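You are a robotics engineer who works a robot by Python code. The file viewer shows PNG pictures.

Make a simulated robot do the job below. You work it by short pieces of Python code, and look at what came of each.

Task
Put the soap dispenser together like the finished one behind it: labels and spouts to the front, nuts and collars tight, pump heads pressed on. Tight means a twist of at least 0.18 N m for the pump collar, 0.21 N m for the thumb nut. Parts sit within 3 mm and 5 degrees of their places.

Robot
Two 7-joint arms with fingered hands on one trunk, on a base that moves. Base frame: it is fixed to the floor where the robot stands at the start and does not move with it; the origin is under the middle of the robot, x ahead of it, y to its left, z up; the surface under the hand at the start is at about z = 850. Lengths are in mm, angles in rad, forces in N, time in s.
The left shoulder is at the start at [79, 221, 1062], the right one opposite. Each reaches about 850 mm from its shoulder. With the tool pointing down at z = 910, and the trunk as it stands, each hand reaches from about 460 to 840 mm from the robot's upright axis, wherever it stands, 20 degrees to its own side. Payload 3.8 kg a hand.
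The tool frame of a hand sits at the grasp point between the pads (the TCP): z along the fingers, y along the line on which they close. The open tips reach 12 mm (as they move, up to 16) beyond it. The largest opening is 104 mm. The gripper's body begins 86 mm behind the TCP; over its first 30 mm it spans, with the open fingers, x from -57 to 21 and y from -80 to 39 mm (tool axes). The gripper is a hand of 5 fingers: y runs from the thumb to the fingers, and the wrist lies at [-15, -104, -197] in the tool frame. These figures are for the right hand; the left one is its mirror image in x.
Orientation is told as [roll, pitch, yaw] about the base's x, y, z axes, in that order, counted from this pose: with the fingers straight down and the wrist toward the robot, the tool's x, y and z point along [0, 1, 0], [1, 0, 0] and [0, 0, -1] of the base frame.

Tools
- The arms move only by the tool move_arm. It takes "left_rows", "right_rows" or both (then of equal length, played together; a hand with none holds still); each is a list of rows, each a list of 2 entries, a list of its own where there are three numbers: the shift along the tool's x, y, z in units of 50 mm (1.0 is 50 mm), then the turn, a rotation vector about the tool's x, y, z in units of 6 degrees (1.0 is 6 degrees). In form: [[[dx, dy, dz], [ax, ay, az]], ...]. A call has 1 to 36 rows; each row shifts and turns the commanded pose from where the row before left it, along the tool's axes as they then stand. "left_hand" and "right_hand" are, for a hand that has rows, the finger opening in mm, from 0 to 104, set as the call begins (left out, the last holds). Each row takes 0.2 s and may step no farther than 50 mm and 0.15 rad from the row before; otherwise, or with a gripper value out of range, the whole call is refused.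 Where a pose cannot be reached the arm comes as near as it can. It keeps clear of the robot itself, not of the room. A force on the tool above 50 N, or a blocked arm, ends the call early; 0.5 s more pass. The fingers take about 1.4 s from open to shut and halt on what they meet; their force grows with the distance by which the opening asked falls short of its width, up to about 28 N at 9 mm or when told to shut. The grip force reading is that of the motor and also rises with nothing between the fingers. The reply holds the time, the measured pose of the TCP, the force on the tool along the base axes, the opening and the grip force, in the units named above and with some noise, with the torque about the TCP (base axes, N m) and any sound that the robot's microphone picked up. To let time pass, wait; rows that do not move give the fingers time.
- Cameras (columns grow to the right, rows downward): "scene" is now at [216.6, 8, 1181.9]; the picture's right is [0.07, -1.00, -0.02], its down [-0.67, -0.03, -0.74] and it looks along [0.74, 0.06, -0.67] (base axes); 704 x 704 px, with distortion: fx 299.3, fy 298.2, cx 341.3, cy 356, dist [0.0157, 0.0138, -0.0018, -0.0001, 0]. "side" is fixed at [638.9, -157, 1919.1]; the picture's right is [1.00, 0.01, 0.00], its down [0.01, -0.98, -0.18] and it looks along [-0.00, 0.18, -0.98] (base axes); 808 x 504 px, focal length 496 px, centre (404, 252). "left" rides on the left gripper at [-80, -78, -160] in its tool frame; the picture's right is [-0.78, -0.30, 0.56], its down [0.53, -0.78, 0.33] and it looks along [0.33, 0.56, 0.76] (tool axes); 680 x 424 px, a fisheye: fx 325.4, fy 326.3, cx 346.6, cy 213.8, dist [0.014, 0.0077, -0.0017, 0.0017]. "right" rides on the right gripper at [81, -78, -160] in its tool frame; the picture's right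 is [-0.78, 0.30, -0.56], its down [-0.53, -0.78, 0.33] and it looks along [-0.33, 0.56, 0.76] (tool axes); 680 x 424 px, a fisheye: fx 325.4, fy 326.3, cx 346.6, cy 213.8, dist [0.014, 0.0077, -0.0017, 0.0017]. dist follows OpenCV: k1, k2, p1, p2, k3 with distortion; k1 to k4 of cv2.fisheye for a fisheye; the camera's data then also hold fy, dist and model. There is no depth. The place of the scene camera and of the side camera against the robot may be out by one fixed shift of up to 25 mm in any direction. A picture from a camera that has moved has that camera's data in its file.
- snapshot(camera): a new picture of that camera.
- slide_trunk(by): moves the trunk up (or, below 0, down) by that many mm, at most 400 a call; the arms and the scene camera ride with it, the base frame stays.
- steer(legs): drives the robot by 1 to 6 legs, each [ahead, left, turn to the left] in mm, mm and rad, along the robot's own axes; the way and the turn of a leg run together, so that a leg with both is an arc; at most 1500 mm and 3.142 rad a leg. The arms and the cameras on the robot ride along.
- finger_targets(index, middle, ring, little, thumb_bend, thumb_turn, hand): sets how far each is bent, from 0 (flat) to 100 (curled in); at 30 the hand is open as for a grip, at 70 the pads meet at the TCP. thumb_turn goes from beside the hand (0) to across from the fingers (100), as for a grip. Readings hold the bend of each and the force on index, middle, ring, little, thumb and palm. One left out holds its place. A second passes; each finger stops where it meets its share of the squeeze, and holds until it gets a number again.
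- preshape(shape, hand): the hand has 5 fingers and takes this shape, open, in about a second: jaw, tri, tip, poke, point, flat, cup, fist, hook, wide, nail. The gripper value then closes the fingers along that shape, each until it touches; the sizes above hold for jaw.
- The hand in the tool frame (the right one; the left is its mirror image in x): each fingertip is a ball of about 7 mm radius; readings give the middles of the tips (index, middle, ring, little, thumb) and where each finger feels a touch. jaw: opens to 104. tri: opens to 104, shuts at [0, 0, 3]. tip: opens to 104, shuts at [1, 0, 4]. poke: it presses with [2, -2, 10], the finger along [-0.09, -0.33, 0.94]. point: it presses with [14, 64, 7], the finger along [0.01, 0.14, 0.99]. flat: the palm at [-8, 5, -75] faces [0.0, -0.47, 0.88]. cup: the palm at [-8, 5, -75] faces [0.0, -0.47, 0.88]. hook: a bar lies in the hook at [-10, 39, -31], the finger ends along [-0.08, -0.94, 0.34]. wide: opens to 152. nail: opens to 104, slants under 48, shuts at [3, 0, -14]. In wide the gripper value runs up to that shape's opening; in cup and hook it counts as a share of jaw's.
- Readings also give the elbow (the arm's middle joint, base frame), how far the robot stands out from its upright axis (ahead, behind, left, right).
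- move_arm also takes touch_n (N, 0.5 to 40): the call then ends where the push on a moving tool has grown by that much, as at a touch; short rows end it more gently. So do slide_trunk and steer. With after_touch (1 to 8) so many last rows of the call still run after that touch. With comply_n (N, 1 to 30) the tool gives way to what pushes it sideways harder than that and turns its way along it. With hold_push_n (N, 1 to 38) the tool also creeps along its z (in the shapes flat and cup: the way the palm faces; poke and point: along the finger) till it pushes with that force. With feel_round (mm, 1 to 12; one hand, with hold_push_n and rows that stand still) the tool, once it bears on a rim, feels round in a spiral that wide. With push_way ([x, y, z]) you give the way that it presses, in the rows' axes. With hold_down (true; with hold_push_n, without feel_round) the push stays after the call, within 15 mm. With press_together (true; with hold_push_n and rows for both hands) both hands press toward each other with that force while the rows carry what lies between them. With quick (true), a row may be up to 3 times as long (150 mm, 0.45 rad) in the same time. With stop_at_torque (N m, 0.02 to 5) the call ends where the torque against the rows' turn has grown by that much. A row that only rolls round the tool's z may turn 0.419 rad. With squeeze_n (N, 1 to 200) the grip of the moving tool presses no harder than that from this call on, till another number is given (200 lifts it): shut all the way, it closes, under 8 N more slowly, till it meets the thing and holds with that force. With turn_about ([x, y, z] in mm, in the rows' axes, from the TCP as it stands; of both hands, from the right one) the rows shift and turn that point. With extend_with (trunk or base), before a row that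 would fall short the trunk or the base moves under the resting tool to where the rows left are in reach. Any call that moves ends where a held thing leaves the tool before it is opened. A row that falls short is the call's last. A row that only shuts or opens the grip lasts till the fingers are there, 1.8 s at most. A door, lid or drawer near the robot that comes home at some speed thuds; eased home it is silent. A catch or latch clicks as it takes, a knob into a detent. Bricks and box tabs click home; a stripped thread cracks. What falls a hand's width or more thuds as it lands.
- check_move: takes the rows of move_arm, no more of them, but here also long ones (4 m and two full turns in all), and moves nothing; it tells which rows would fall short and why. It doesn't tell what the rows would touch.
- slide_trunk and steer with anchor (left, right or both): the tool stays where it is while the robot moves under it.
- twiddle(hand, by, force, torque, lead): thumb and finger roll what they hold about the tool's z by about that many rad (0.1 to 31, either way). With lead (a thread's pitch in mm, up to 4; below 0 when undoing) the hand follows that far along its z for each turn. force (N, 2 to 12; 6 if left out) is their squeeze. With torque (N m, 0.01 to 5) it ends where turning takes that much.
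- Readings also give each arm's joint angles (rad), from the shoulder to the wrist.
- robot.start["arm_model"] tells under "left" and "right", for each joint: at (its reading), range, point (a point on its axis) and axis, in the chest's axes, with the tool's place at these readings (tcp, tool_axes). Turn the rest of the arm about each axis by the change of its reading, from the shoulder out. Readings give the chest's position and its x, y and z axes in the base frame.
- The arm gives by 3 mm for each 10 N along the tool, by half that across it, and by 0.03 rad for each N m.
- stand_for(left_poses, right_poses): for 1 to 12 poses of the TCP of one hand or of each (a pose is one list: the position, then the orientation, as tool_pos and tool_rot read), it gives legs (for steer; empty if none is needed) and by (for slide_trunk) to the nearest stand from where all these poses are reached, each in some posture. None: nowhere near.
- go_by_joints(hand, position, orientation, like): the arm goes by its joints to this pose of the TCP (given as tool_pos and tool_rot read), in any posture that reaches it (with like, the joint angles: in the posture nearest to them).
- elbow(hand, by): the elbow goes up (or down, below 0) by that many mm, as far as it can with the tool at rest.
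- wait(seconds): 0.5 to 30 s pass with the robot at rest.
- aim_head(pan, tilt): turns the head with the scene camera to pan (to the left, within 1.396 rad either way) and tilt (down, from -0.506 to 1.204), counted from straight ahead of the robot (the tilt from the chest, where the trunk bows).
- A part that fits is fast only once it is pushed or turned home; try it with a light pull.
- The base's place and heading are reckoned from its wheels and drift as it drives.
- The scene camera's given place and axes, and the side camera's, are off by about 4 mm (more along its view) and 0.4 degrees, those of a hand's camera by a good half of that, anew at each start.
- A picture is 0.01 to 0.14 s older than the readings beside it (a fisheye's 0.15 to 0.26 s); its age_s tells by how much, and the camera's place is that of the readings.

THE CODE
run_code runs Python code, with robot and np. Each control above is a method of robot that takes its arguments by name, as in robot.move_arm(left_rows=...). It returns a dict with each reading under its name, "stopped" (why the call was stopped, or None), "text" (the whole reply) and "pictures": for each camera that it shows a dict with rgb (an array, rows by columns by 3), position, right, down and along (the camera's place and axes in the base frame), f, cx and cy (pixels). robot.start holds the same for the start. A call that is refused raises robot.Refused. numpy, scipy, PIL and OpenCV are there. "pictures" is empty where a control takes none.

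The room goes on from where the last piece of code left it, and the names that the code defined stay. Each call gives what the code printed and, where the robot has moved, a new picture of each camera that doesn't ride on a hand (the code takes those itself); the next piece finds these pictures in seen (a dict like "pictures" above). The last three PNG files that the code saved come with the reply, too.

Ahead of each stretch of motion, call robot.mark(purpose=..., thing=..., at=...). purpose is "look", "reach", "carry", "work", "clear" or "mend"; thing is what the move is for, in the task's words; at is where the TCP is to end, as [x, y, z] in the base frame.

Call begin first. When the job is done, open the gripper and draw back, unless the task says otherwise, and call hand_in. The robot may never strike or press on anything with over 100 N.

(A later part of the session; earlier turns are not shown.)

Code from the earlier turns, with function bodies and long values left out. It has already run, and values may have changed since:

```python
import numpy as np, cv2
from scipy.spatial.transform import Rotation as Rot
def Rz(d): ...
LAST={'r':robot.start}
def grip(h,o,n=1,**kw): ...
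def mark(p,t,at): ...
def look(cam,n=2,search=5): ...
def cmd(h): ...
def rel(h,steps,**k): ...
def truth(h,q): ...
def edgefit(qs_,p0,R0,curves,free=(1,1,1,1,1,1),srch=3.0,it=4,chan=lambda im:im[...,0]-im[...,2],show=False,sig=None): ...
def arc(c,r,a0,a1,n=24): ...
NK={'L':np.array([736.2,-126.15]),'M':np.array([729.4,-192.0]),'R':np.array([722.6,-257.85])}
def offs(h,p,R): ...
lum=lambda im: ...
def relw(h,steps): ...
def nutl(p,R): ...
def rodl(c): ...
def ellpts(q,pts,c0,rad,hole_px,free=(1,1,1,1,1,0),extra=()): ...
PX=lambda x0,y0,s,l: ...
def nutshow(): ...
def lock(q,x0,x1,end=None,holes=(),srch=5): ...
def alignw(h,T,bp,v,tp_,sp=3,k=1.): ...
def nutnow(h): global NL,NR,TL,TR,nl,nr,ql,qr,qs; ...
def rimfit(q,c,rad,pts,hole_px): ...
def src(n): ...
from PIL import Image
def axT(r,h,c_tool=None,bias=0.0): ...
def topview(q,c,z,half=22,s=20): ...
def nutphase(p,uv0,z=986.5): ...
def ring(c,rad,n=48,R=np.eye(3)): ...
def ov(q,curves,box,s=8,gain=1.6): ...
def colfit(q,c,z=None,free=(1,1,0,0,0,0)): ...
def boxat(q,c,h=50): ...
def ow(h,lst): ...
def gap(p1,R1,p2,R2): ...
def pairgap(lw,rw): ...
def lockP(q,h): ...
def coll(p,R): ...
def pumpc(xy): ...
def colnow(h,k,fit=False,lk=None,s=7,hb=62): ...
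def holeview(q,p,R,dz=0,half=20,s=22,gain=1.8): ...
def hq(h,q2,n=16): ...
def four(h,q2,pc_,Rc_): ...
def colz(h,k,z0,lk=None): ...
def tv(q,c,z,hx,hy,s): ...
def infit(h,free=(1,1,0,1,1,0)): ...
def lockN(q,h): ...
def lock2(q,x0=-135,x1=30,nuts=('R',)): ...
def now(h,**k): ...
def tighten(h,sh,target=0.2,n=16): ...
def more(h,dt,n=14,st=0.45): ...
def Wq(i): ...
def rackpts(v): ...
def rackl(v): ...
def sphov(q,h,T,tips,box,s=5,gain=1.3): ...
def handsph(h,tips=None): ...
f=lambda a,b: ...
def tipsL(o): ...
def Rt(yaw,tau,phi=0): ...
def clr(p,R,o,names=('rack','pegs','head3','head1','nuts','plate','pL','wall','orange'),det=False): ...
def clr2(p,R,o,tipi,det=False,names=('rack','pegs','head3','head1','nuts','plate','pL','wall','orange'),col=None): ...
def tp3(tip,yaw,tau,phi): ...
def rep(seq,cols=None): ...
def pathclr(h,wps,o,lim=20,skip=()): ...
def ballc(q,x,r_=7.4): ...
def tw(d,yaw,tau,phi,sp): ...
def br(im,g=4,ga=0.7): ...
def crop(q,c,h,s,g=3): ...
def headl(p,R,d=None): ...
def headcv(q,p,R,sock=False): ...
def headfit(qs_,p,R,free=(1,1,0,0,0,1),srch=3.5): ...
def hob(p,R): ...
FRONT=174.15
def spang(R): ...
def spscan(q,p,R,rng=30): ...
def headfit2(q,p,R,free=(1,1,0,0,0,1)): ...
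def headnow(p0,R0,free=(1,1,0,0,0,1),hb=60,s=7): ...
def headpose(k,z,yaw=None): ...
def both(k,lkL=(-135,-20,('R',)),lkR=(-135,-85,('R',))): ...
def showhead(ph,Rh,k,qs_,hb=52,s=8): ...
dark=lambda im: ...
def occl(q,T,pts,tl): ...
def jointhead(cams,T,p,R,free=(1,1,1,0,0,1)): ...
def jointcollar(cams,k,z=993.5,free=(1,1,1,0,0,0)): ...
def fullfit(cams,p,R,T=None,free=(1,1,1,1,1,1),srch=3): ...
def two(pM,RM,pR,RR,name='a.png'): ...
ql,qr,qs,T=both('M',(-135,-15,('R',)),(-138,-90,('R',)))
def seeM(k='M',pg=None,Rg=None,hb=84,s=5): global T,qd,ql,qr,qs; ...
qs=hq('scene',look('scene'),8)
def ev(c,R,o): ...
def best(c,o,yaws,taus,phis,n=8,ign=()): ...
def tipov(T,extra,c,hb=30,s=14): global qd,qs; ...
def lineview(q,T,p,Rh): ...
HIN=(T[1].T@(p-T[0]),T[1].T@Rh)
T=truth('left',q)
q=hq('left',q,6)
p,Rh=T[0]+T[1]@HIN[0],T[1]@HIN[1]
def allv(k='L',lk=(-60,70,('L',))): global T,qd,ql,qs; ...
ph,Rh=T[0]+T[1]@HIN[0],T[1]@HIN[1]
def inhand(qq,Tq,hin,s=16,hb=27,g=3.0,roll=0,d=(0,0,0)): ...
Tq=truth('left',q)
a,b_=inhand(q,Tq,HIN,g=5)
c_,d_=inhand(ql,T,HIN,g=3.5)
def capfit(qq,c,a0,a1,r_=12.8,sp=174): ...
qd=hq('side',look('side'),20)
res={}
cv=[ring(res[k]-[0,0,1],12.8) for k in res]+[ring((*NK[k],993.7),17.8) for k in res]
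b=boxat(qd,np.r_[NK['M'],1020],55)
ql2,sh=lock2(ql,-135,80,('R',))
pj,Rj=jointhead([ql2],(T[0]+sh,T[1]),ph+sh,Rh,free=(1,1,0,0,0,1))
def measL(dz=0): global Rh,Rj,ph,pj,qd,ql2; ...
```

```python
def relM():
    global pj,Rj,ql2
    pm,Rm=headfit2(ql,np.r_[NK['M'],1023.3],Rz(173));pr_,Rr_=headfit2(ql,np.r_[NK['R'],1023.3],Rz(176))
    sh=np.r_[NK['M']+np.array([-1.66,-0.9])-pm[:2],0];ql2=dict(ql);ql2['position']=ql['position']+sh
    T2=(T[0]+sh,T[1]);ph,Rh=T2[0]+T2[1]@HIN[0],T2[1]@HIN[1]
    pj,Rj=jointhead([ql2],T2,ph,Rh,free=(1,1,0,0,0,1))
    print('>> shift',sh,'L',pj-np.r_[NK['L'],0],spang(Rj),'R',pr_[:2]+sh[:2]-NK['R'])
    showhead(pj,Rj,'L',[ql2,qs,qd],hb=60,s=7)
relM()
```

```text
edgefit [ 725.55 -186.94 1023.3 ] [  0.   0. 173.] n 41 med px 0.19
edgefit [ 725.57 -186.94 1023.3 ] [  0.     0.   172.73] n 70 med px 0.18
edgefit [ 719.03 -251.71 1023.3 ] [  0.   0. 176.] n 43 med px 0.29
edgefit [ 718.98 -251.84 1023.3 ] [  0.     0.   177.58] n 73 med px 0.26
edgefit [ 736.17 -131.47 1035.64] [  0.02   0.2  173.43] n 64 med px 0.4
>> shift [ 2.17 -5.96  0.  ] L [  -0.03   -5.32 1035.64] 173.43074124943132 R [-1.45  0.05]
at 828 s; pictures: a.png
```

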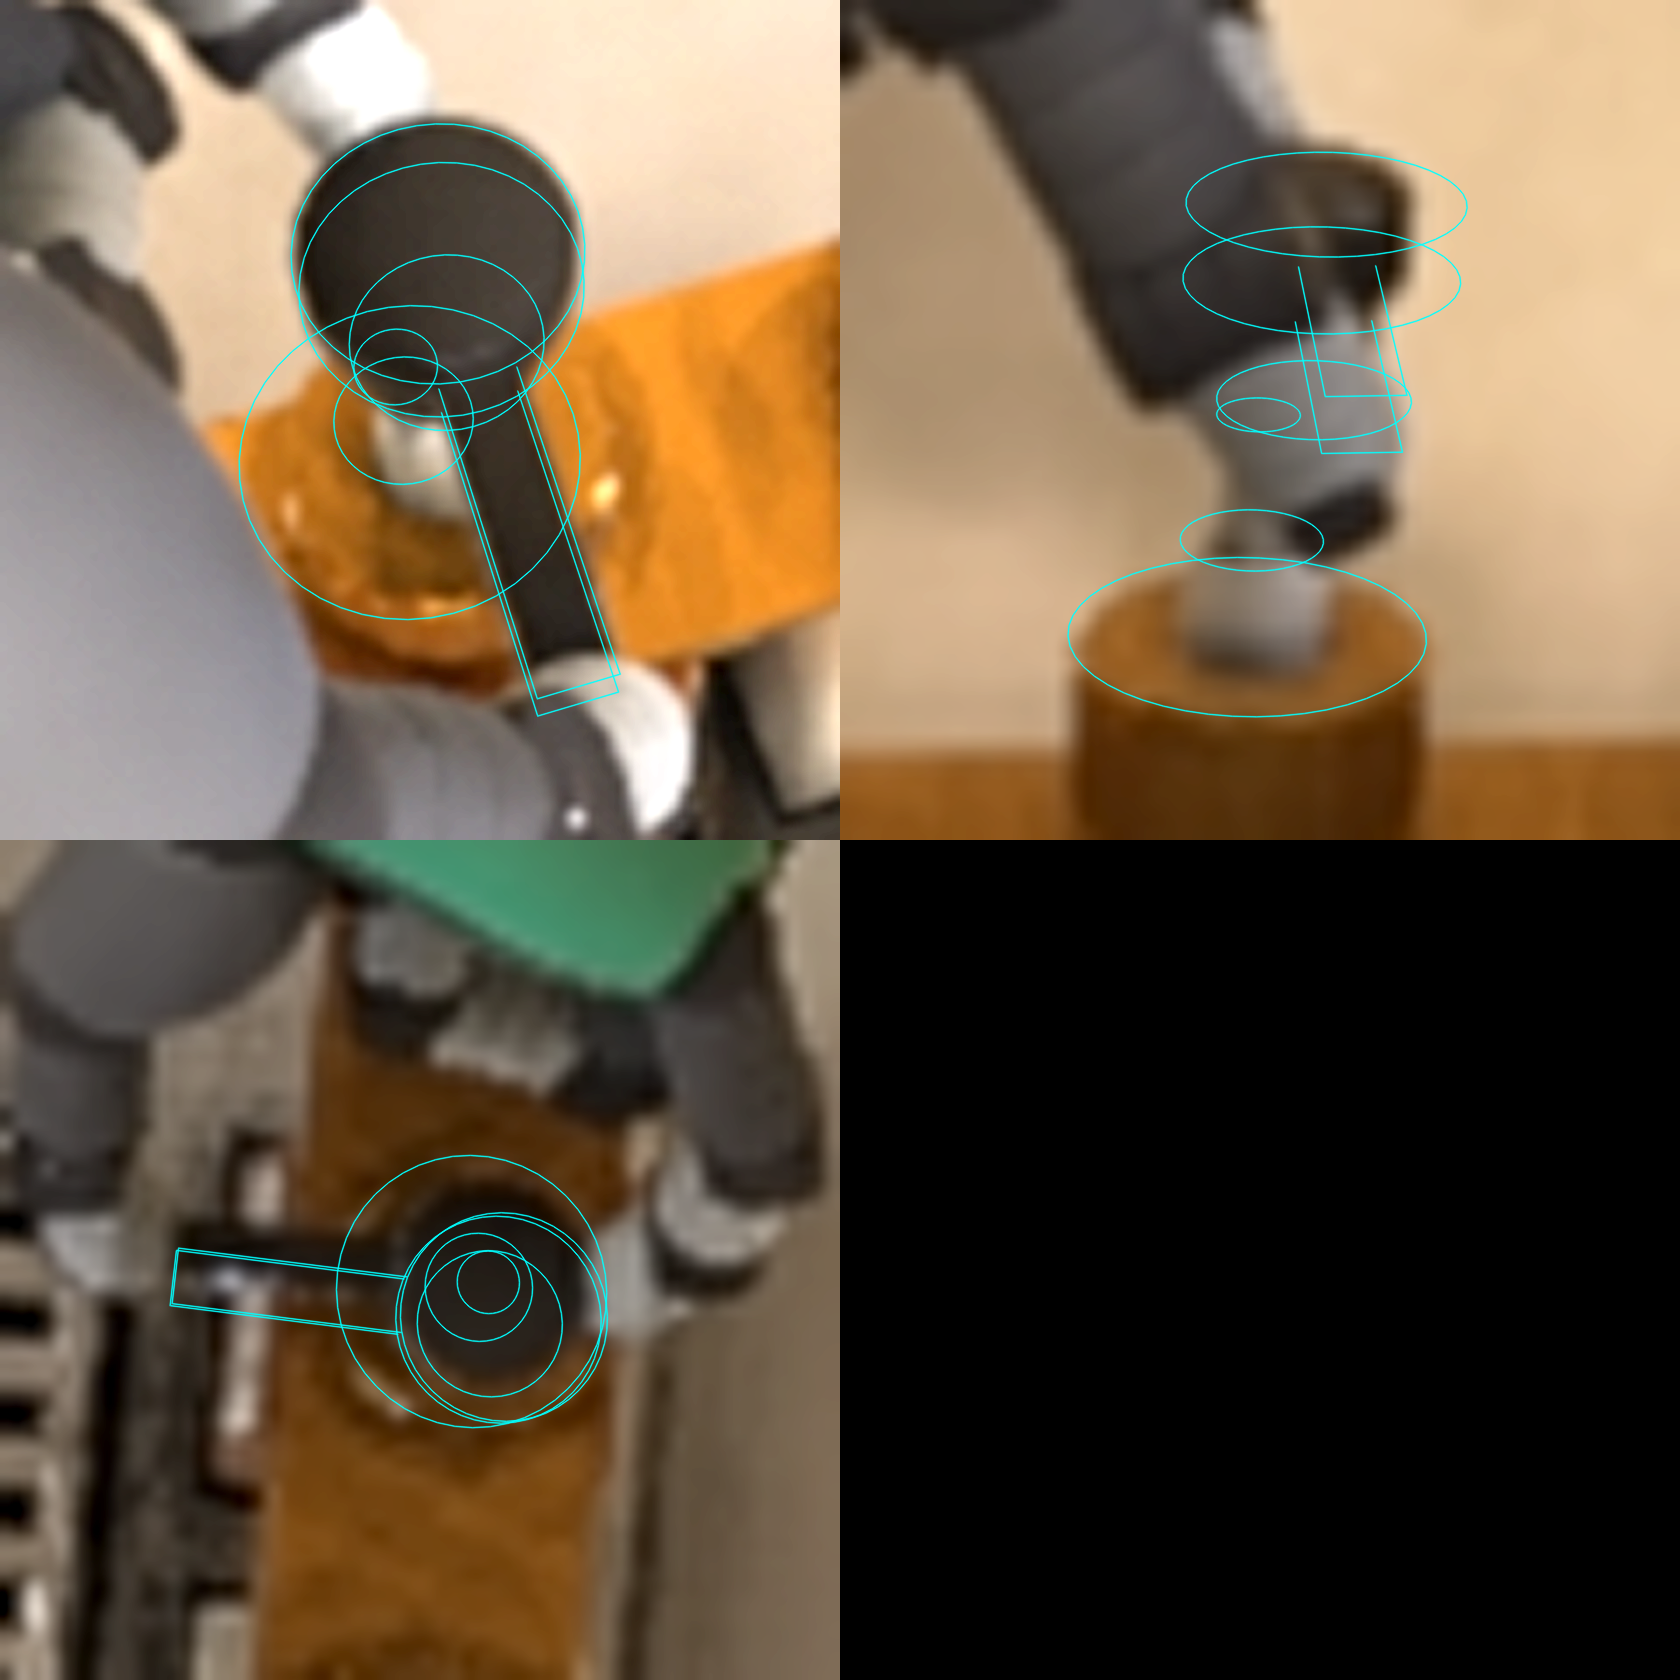

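```python
r=robot.wait(seconds=0.5);LAST['r']=r;print(r['left_tool_pos'],r['left_mean force'])
allv();qd=hq('side',look('side'),16);relM()
s_=capfit(qd,np.r_[NK['L']+np.array([-0.3,-1]),1036.3],(35,205),(145,310));print(s_[:2]-NK['L'])
```

```text
[721.4, -123.0, 1035.6] [-0.24, -0.47, 0.28]
left 389 3 marks, px 0.17 nz [ 0.19 -0.79  0.28] [-0.03 -0.02 -0.01]
scene 390 11 marks, px 0.47 nz [ 0.23 -0.28 -0.09] [ 0.01  0.03 -0.01]
edgefit [ 728.09 -191.16 1023.3 ] [  0.   0. 173.] n 43 med px 0.21
edgefit [ 728.08 -191.18 1023.3 ] [  0.     0.   171.47] n 75 med px 0.21
edgefit [ 721.51 -257.36 1023.3 ] [  0.   0. 176.] n 41 med px 0.22
edgefit [ 721.47 -257.43 1023.3 ] [  0.    0.  176.7] n 70 med px 0.22
edgefit [ 734.28 -128.19 1036.15] [  0.04   0.21 173.4 ] n 64 med px 0.36
>> shift [-0.34 -1.72  0.  ] L [  -1.92   -2.04 1036.15] 173.40381319361538 R [-1.46 -1.31]
edgefit [ 735.65 -127.14 1036.3 ] [0. 0. 0.] n 47 med px 0.27
[-0.55 -0.99]
at 828 s; pictures: scene, side, a.png
```

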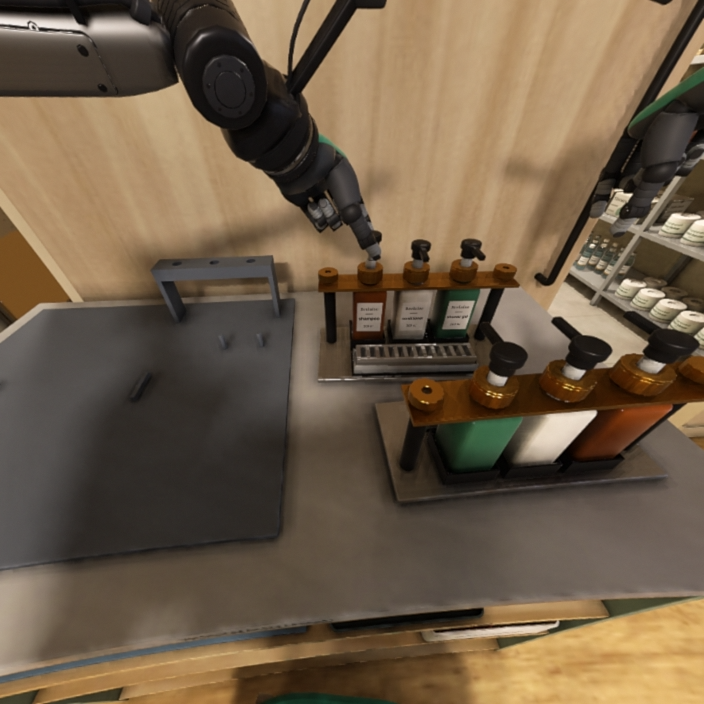

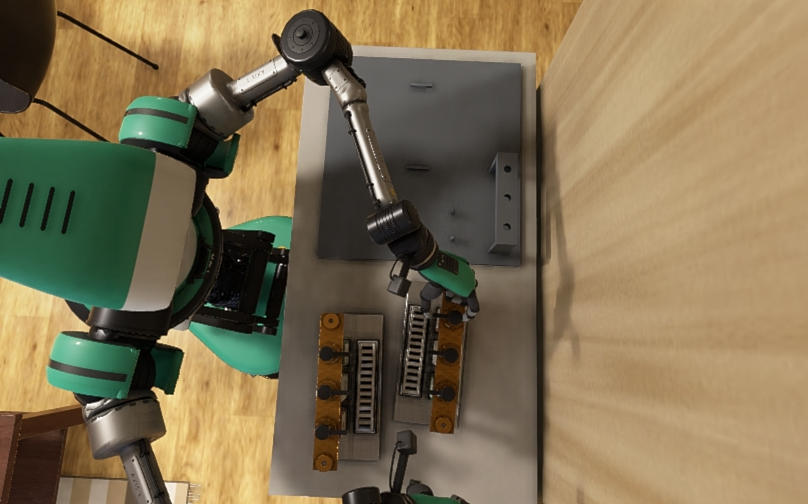

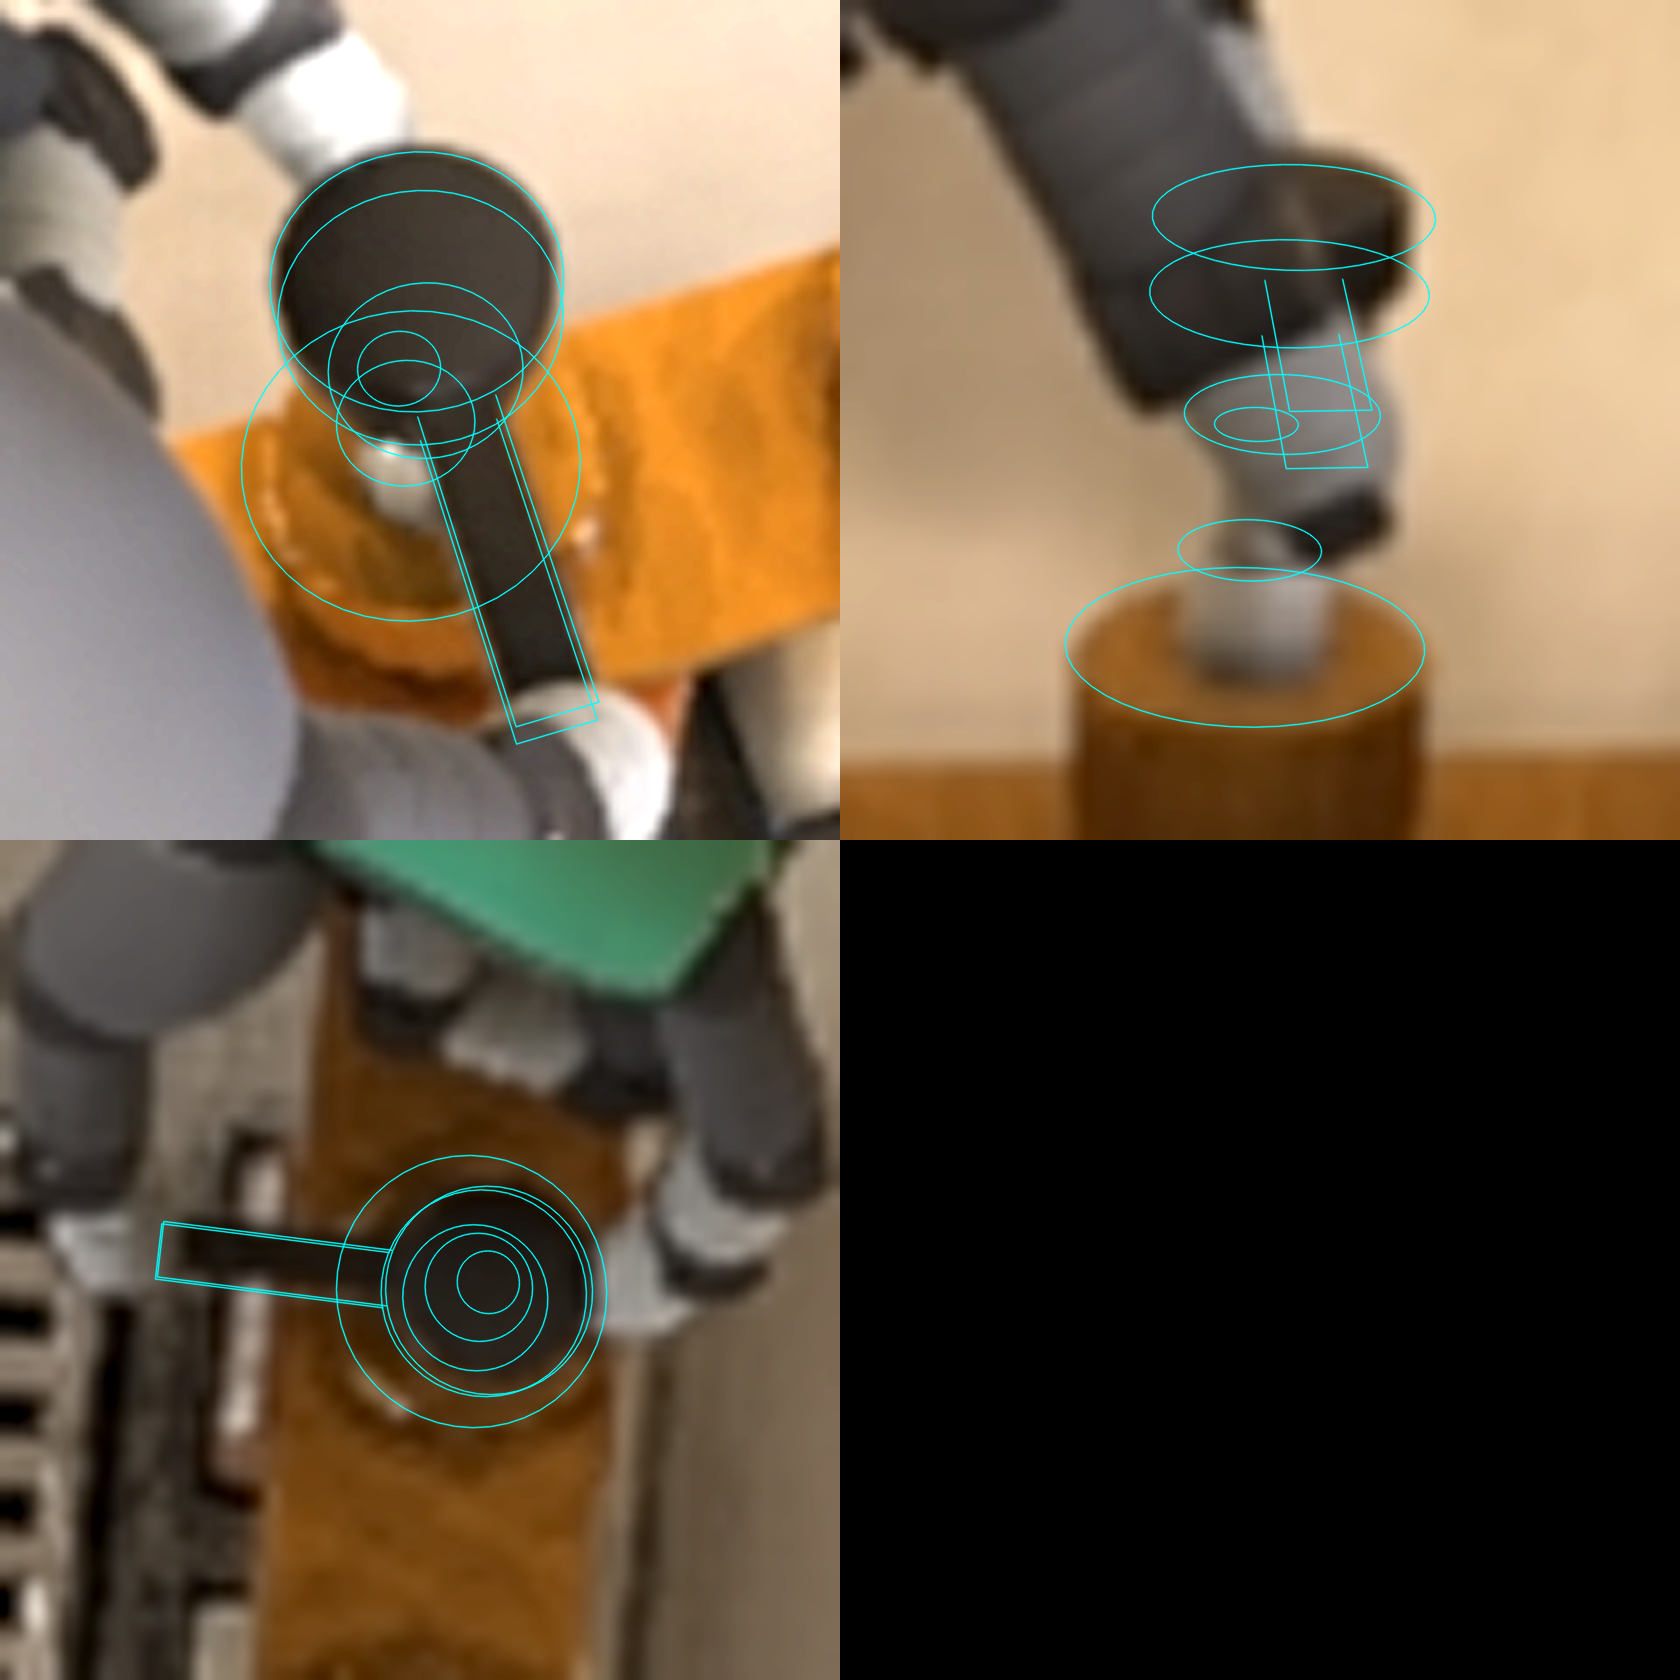

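```python
r=rel('left',[((0.5,-0.2,-2),0,1.2),((0.5,-0.2,-11.5),0,1.2)],touch_n=2.5,hold=0)
r=robot.wait(seconds=0.5);LAST['r']=r;print(r['left_tool_pos'],r['left_mean force'],r['left_fingertips'])
allv();qd=hq('side',look('side'),16);relM()
s_=capfit(qd,np.r_[NK['L']+np.array([-0.3,-1]),pj[2]+0.3],(35,205),(145,310));print(s_[:2]-NK['L'])
```

```text
t 830.5 stopped: stopped in row 9 (left hand): the force on the tool changed by as much as was asked; the commanded pose now lies on the row's line, as far along as the tool got
left [721.7, -123.3, 1027.6] [-32.7  -0.2  -4.6] F [0.5, 0.7, 0.6] T [-0.02, -0.05, 0.01] open 49.7 grip 5.6 [6.0, 0.0, 0.0, 0.1, 5.6, 0.0]
left joints allow a turn about the tool's z of: [2.443, -1.92] | stopped in row 9 (left hand): the force on the tool changed by as much as was asked; the commanded pose now lies on the row's line, as far along as the tool got
exact [ 722.24 -123.63 1028.  ] [-32.75  -0.28  -4.65] elbow [498.5, 304.9, 1163.1]
[721.7, -123.2, 1027.7] [0.35, -0.18, 0.39] [[-0.3, 30.8, 3.9], [9.3, -2.2, -58.8], [24.7, -3.9, -66.2], [37.1, -5.9, -71.1], [0.8, -33.9, 2.4]]
left 393 2 marks, px 0.09 nz [-0.21  0.46 -0.29] [ 0.04  0.01 -0.01]
scene 394 11 marks, px 0.46 nz [ 0.11 -0.2   0.06] [-0.    0.04 -0.02]
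edgefit [ 728.15 -190.94 1023.3 ] [  0.   0. 173.] n 43 med px 0.18
edgefit [ 728.15 -190.93 1023.3 ] [  0.     0.   172.68] n 80 med px 0.28
edgefit [ 721.82 -256.89 1023.3 ] [  0.   0. 176.] n 42 med px 0.31
edgefit [ 721.71 -257.04 1023.3 ] [  0.     0.   176.87] n 70 med px 0.29
edgefit [ 734.88 -128.5  1029.24] [  0.04   0.13 173.85] n 64 med px 0.49
>> shift [-0.41 -1.97  0.  ] L [  -1.32   -2.35 1029.24] 173.85190645140182 R [-1.3  -1.16]
edgefit [ 737.28 -127.05 1029.54] [0. 0. 0.] n 48 med px 0.24
[ 1.08 -0.9 ]
at 831 s; pictures: scene, side, a.png
```

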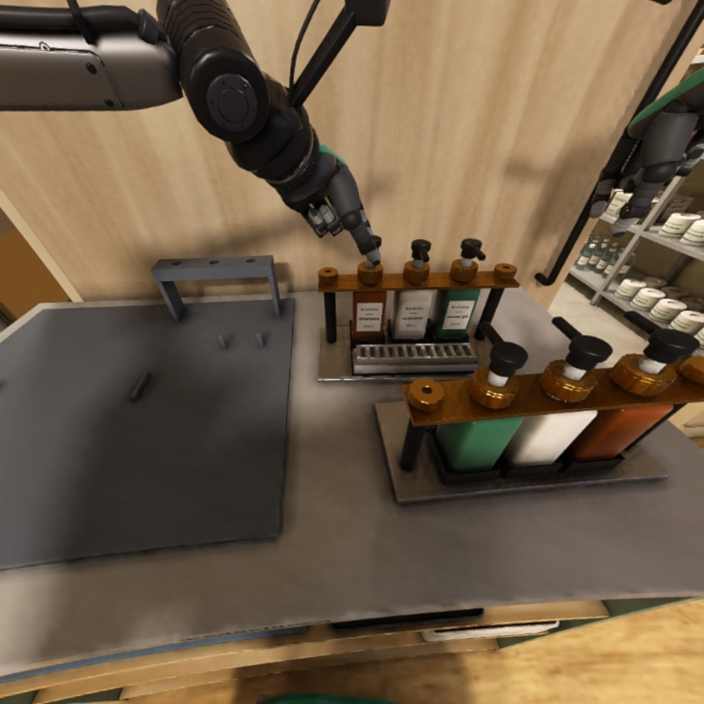

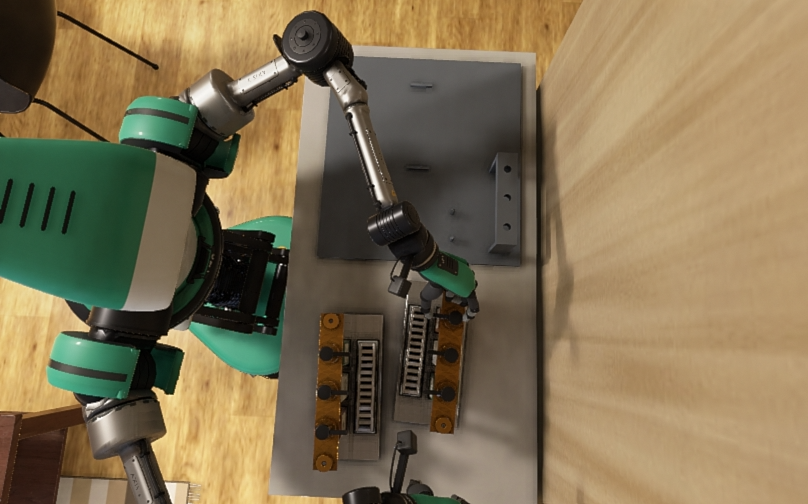

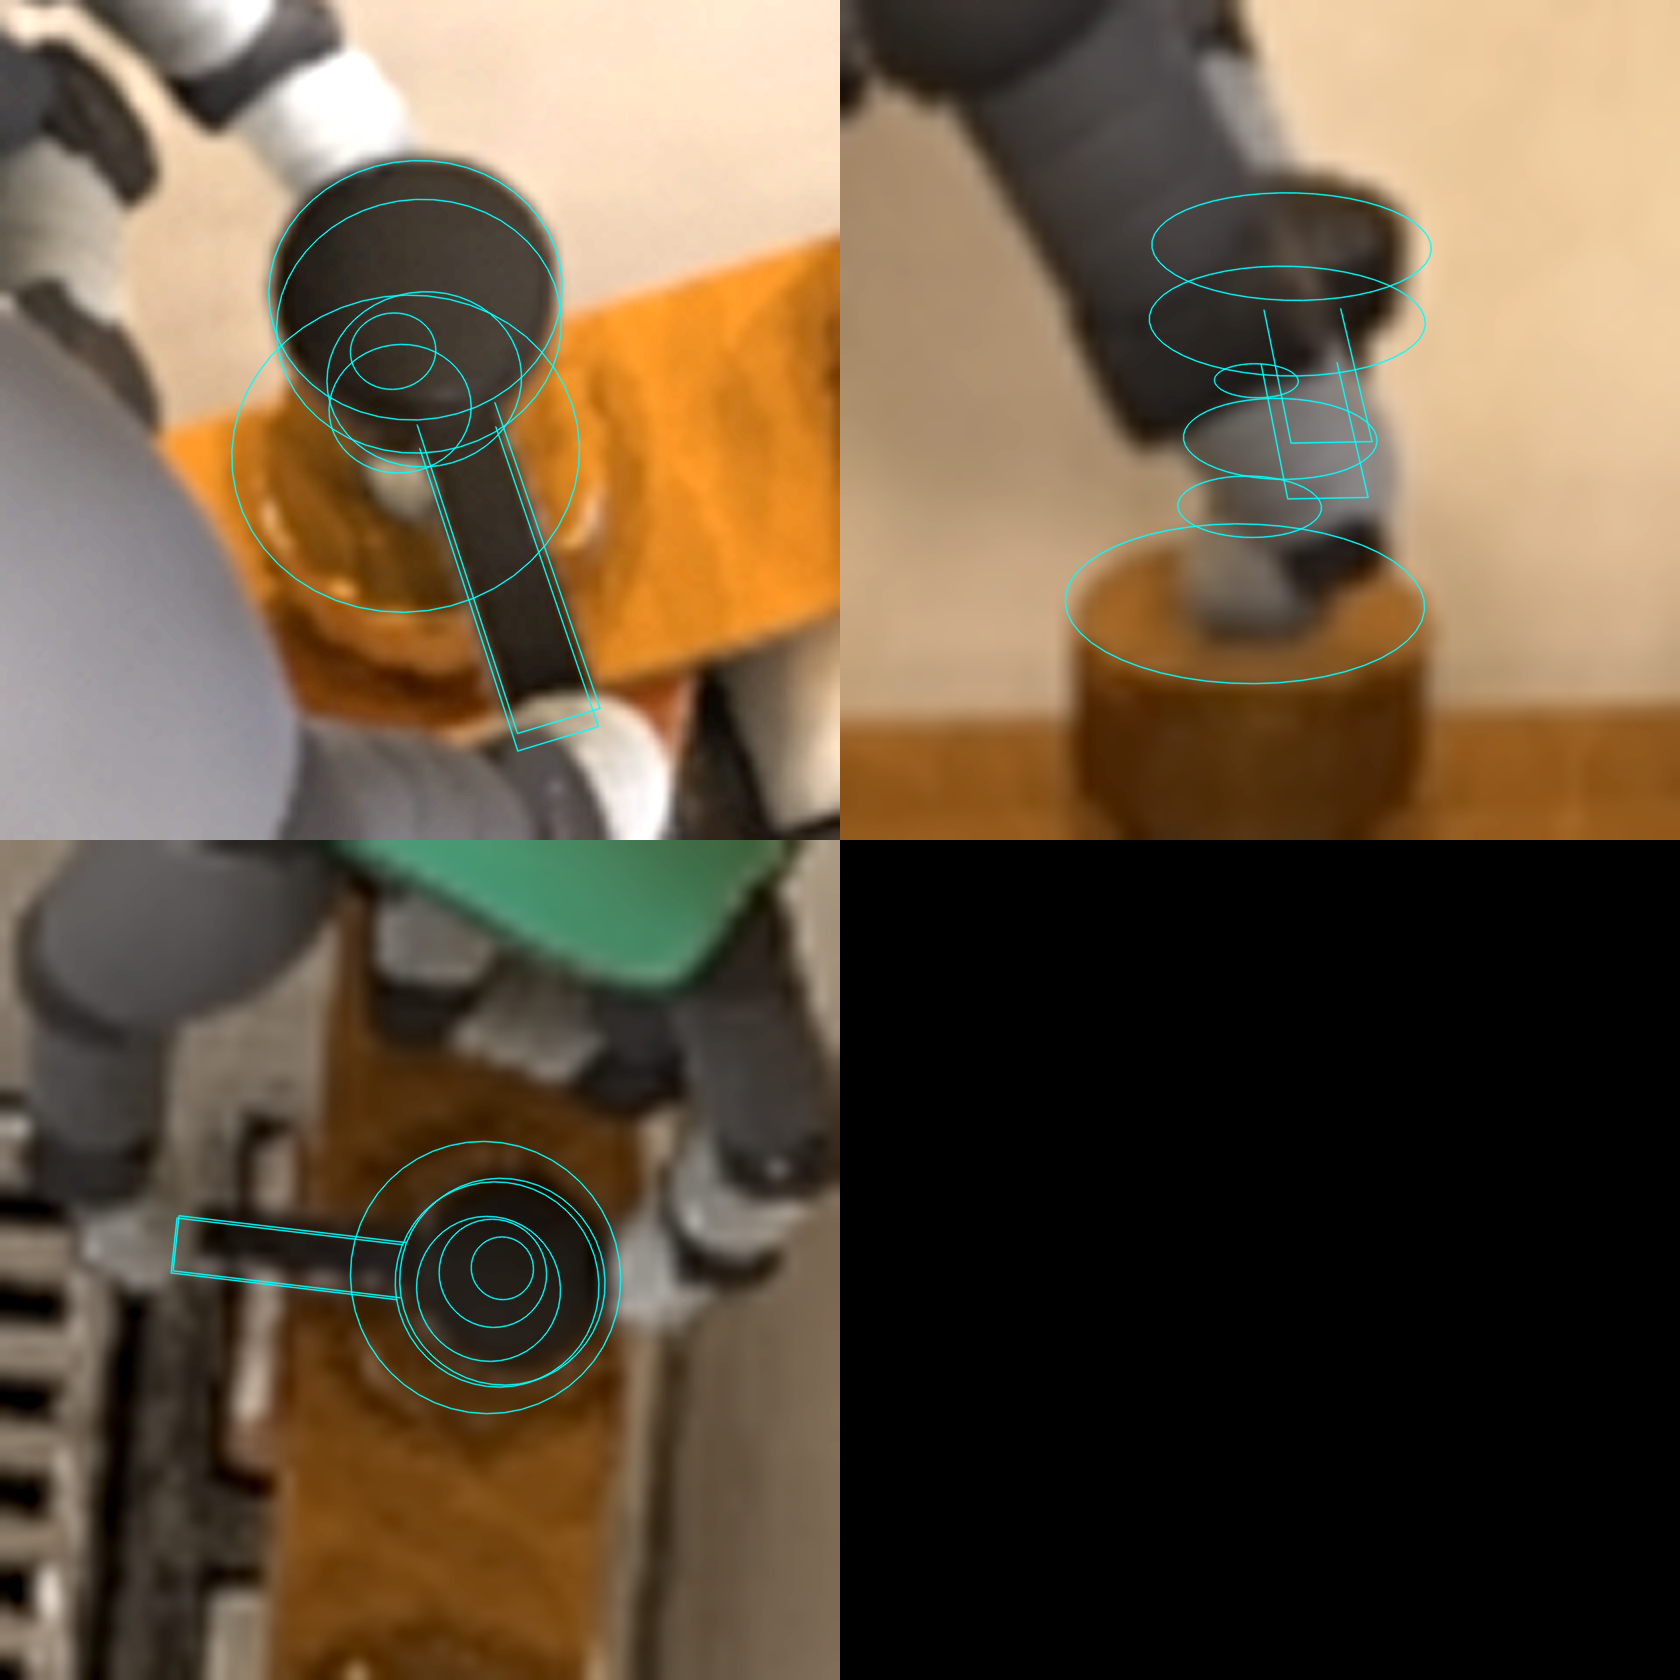

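```python
mark('work','pump head',[722,-123.3,1021])
print(cmd('left')[0])
r=grip('left',0,n=3,squeeze_n=15);print(r['left_fingertips'])
allv();qd=hq('side',look('side'),12);relM()
```

```text
[ 722.24 -123.53 1028.1 ]
t 831.8 stopped: None
left [721.8, -123.2, 1027.7] [-32.7  -0.2  -4.6] F [0.4, 1.0, 0.3] T [-0.02, 0.02, 0.05] open 48.1 grip 14.4 [14.5, 0.1, 0.0, 0.0, 14.4, 0.0]
left joints allow a turn about the tool's z of: [2.443, -1.92]
[[-0.3, 30.8, 3.9], [9.4, -2.2, -57.4], [25.1, -4.2, -64.6], [36.8, -5.8, -69.7], [-0.8, -33.0, 3.3]]
left 397 2 marks, px 0.54 nz [-0.67  0.31 -0.17] [ 0.02  0.04 -0.03]
scene 398 11 marks, px 0.68 nz [ 0.09 -0.35 -0.07] [-0.    0.03 -0.  ]
edgefit [ 727.58 -191.09 1023.3 ] [  0.   0. 173.] n 43 med px 0.24
edgefit [ 727.59 -191.06 1023.3 ] [  0.     0.   172.46] n 78 med px 0.27
edgefit [ 721.39 -257.02 1023.3 ] [  0.   0. 176.] n 43 med px 0.23
edgefit [ 721.26 -257.14 1023.3 ] [  0.     0.   176.86] n 70 med px 0.19
edgefit [ 734.91 -128.64 1029.42] [  0.06   0.1  174.66] n 61 med px 0.5
>> shift [ 0.15 -1.84  0.  ] L [  -1.29   -2.49 1029.42] 174.6647979127065 R [-1.2  -1.14]
at 832 s; pictures: scene, side, a.png
```

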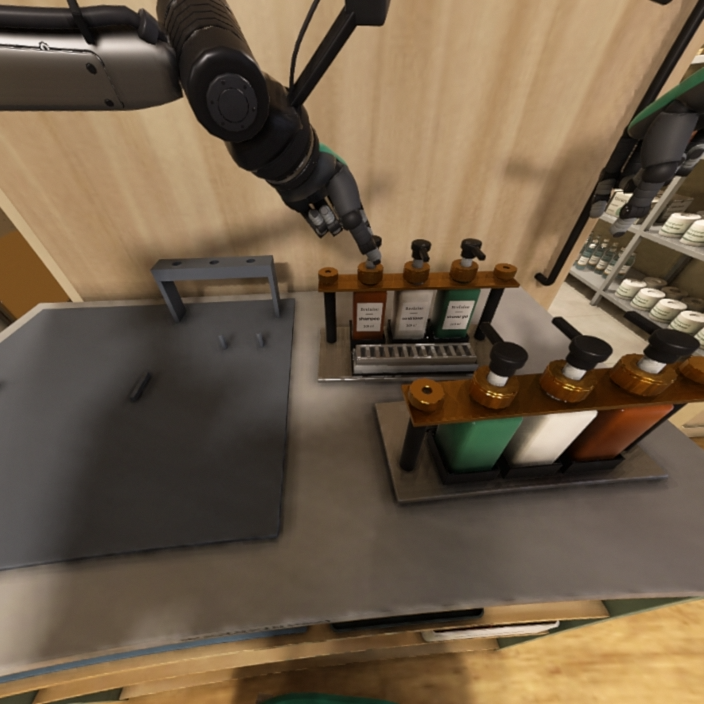

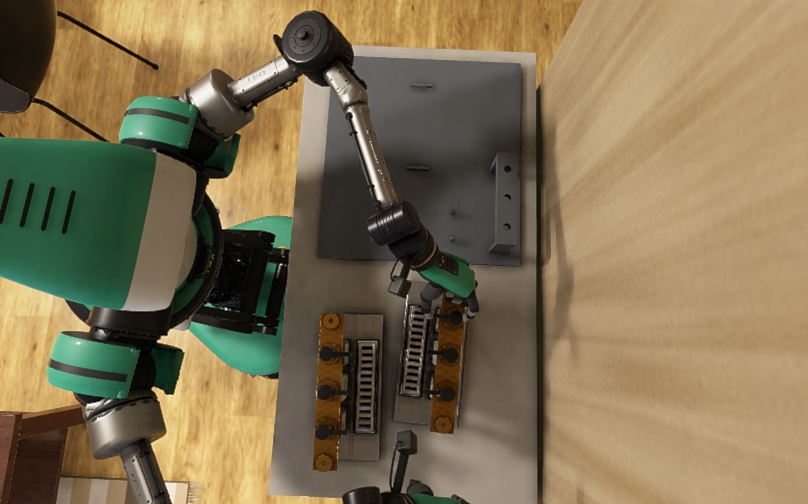

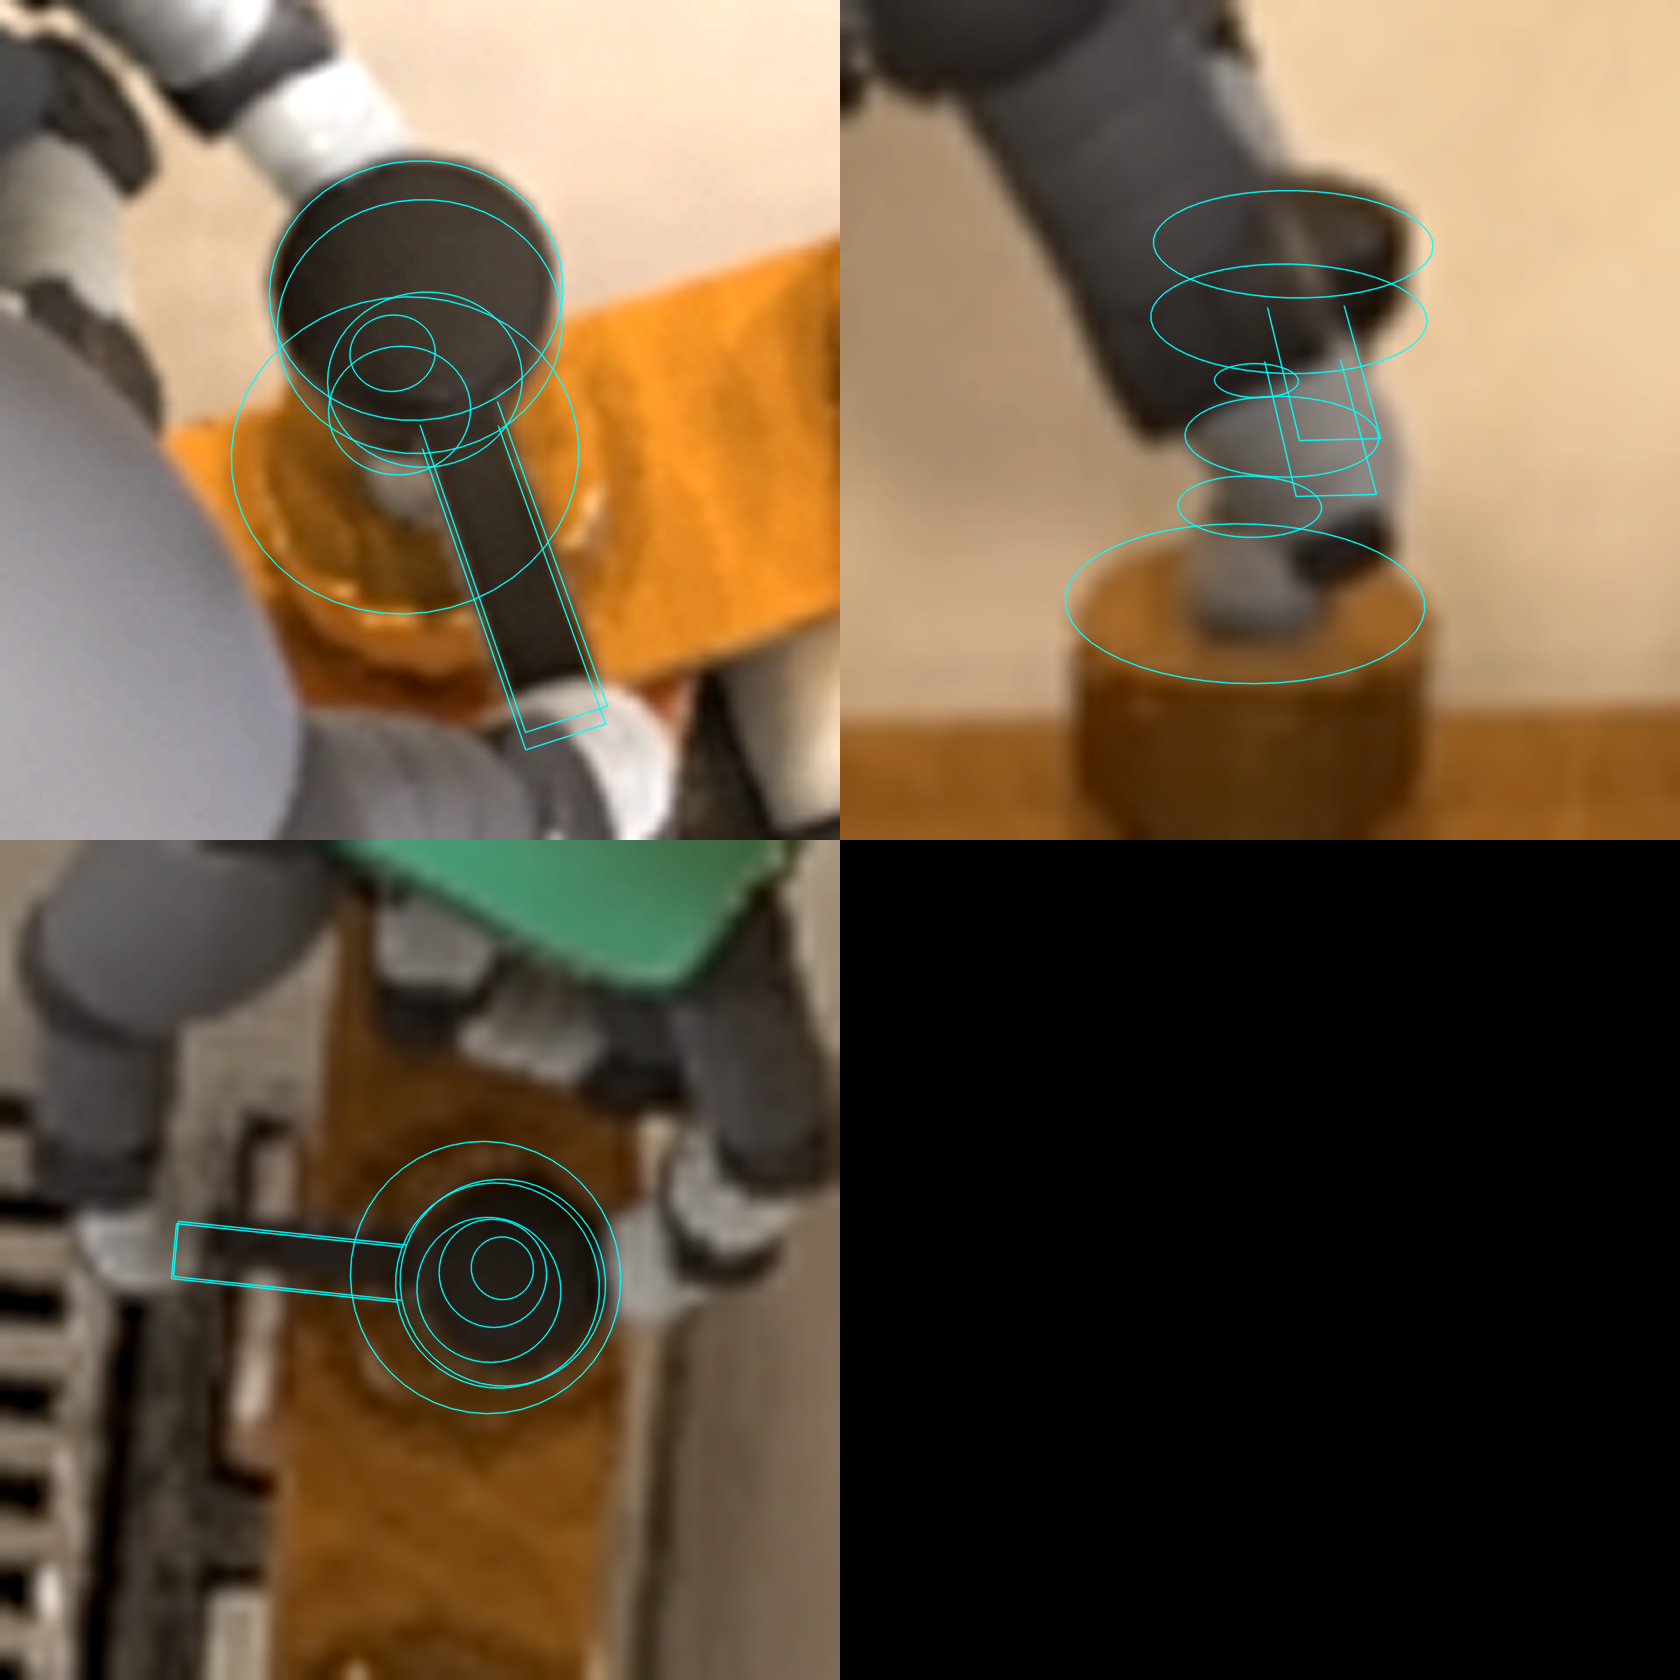

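```python
r=rel('left',[((0,-0.5,-12.5),0,1.3)],touch_n=13);print(r['left_fingertips'])
allv();qd=hq('side',look('side'),12)
showhead(np.r_[NK['L'],1023.3],Rz(FRONT),'L',[ql,qs,qd],hb=60,s=7)
```

```text
t 834.5 stopped: None
left [721.3, -123.0, 1019.2] [-32.9  -0.7  -4.5] F [1.0, 0.6, 5.4] T [-0.01, -0.08, 0.02] open 47.7 grip 14.9 [15.8, 0.0, 0.0, 0.0, 15.4, 0.1]
left joints allow a turn about the tool's z of: [2.443, -1.92] | heard: snap
exact [ 721.88 -122.46 1019.29] [-32.89  -0.7   -4.53] elbow [494.8, 304.7, 1157.9]
[[-0.3, 29.5, 4.0], [8.9, -1.8, -59.1], [24.8, -3.2, -66.7], [36.9, -5.6, -71.2], [-0.6, -32.7, 2.8]]
left 401 2 marks, px 0.34 nz [ 0.12 -1.29  0.87] [-0.1  -0.    0.01]
scene 402 11 marks, px 0.42 nz [ 0.38 -0.33 -0.27] [ 0.03  0.03 -0.01]
at 835 s; pictures: scene, side, a.png
```

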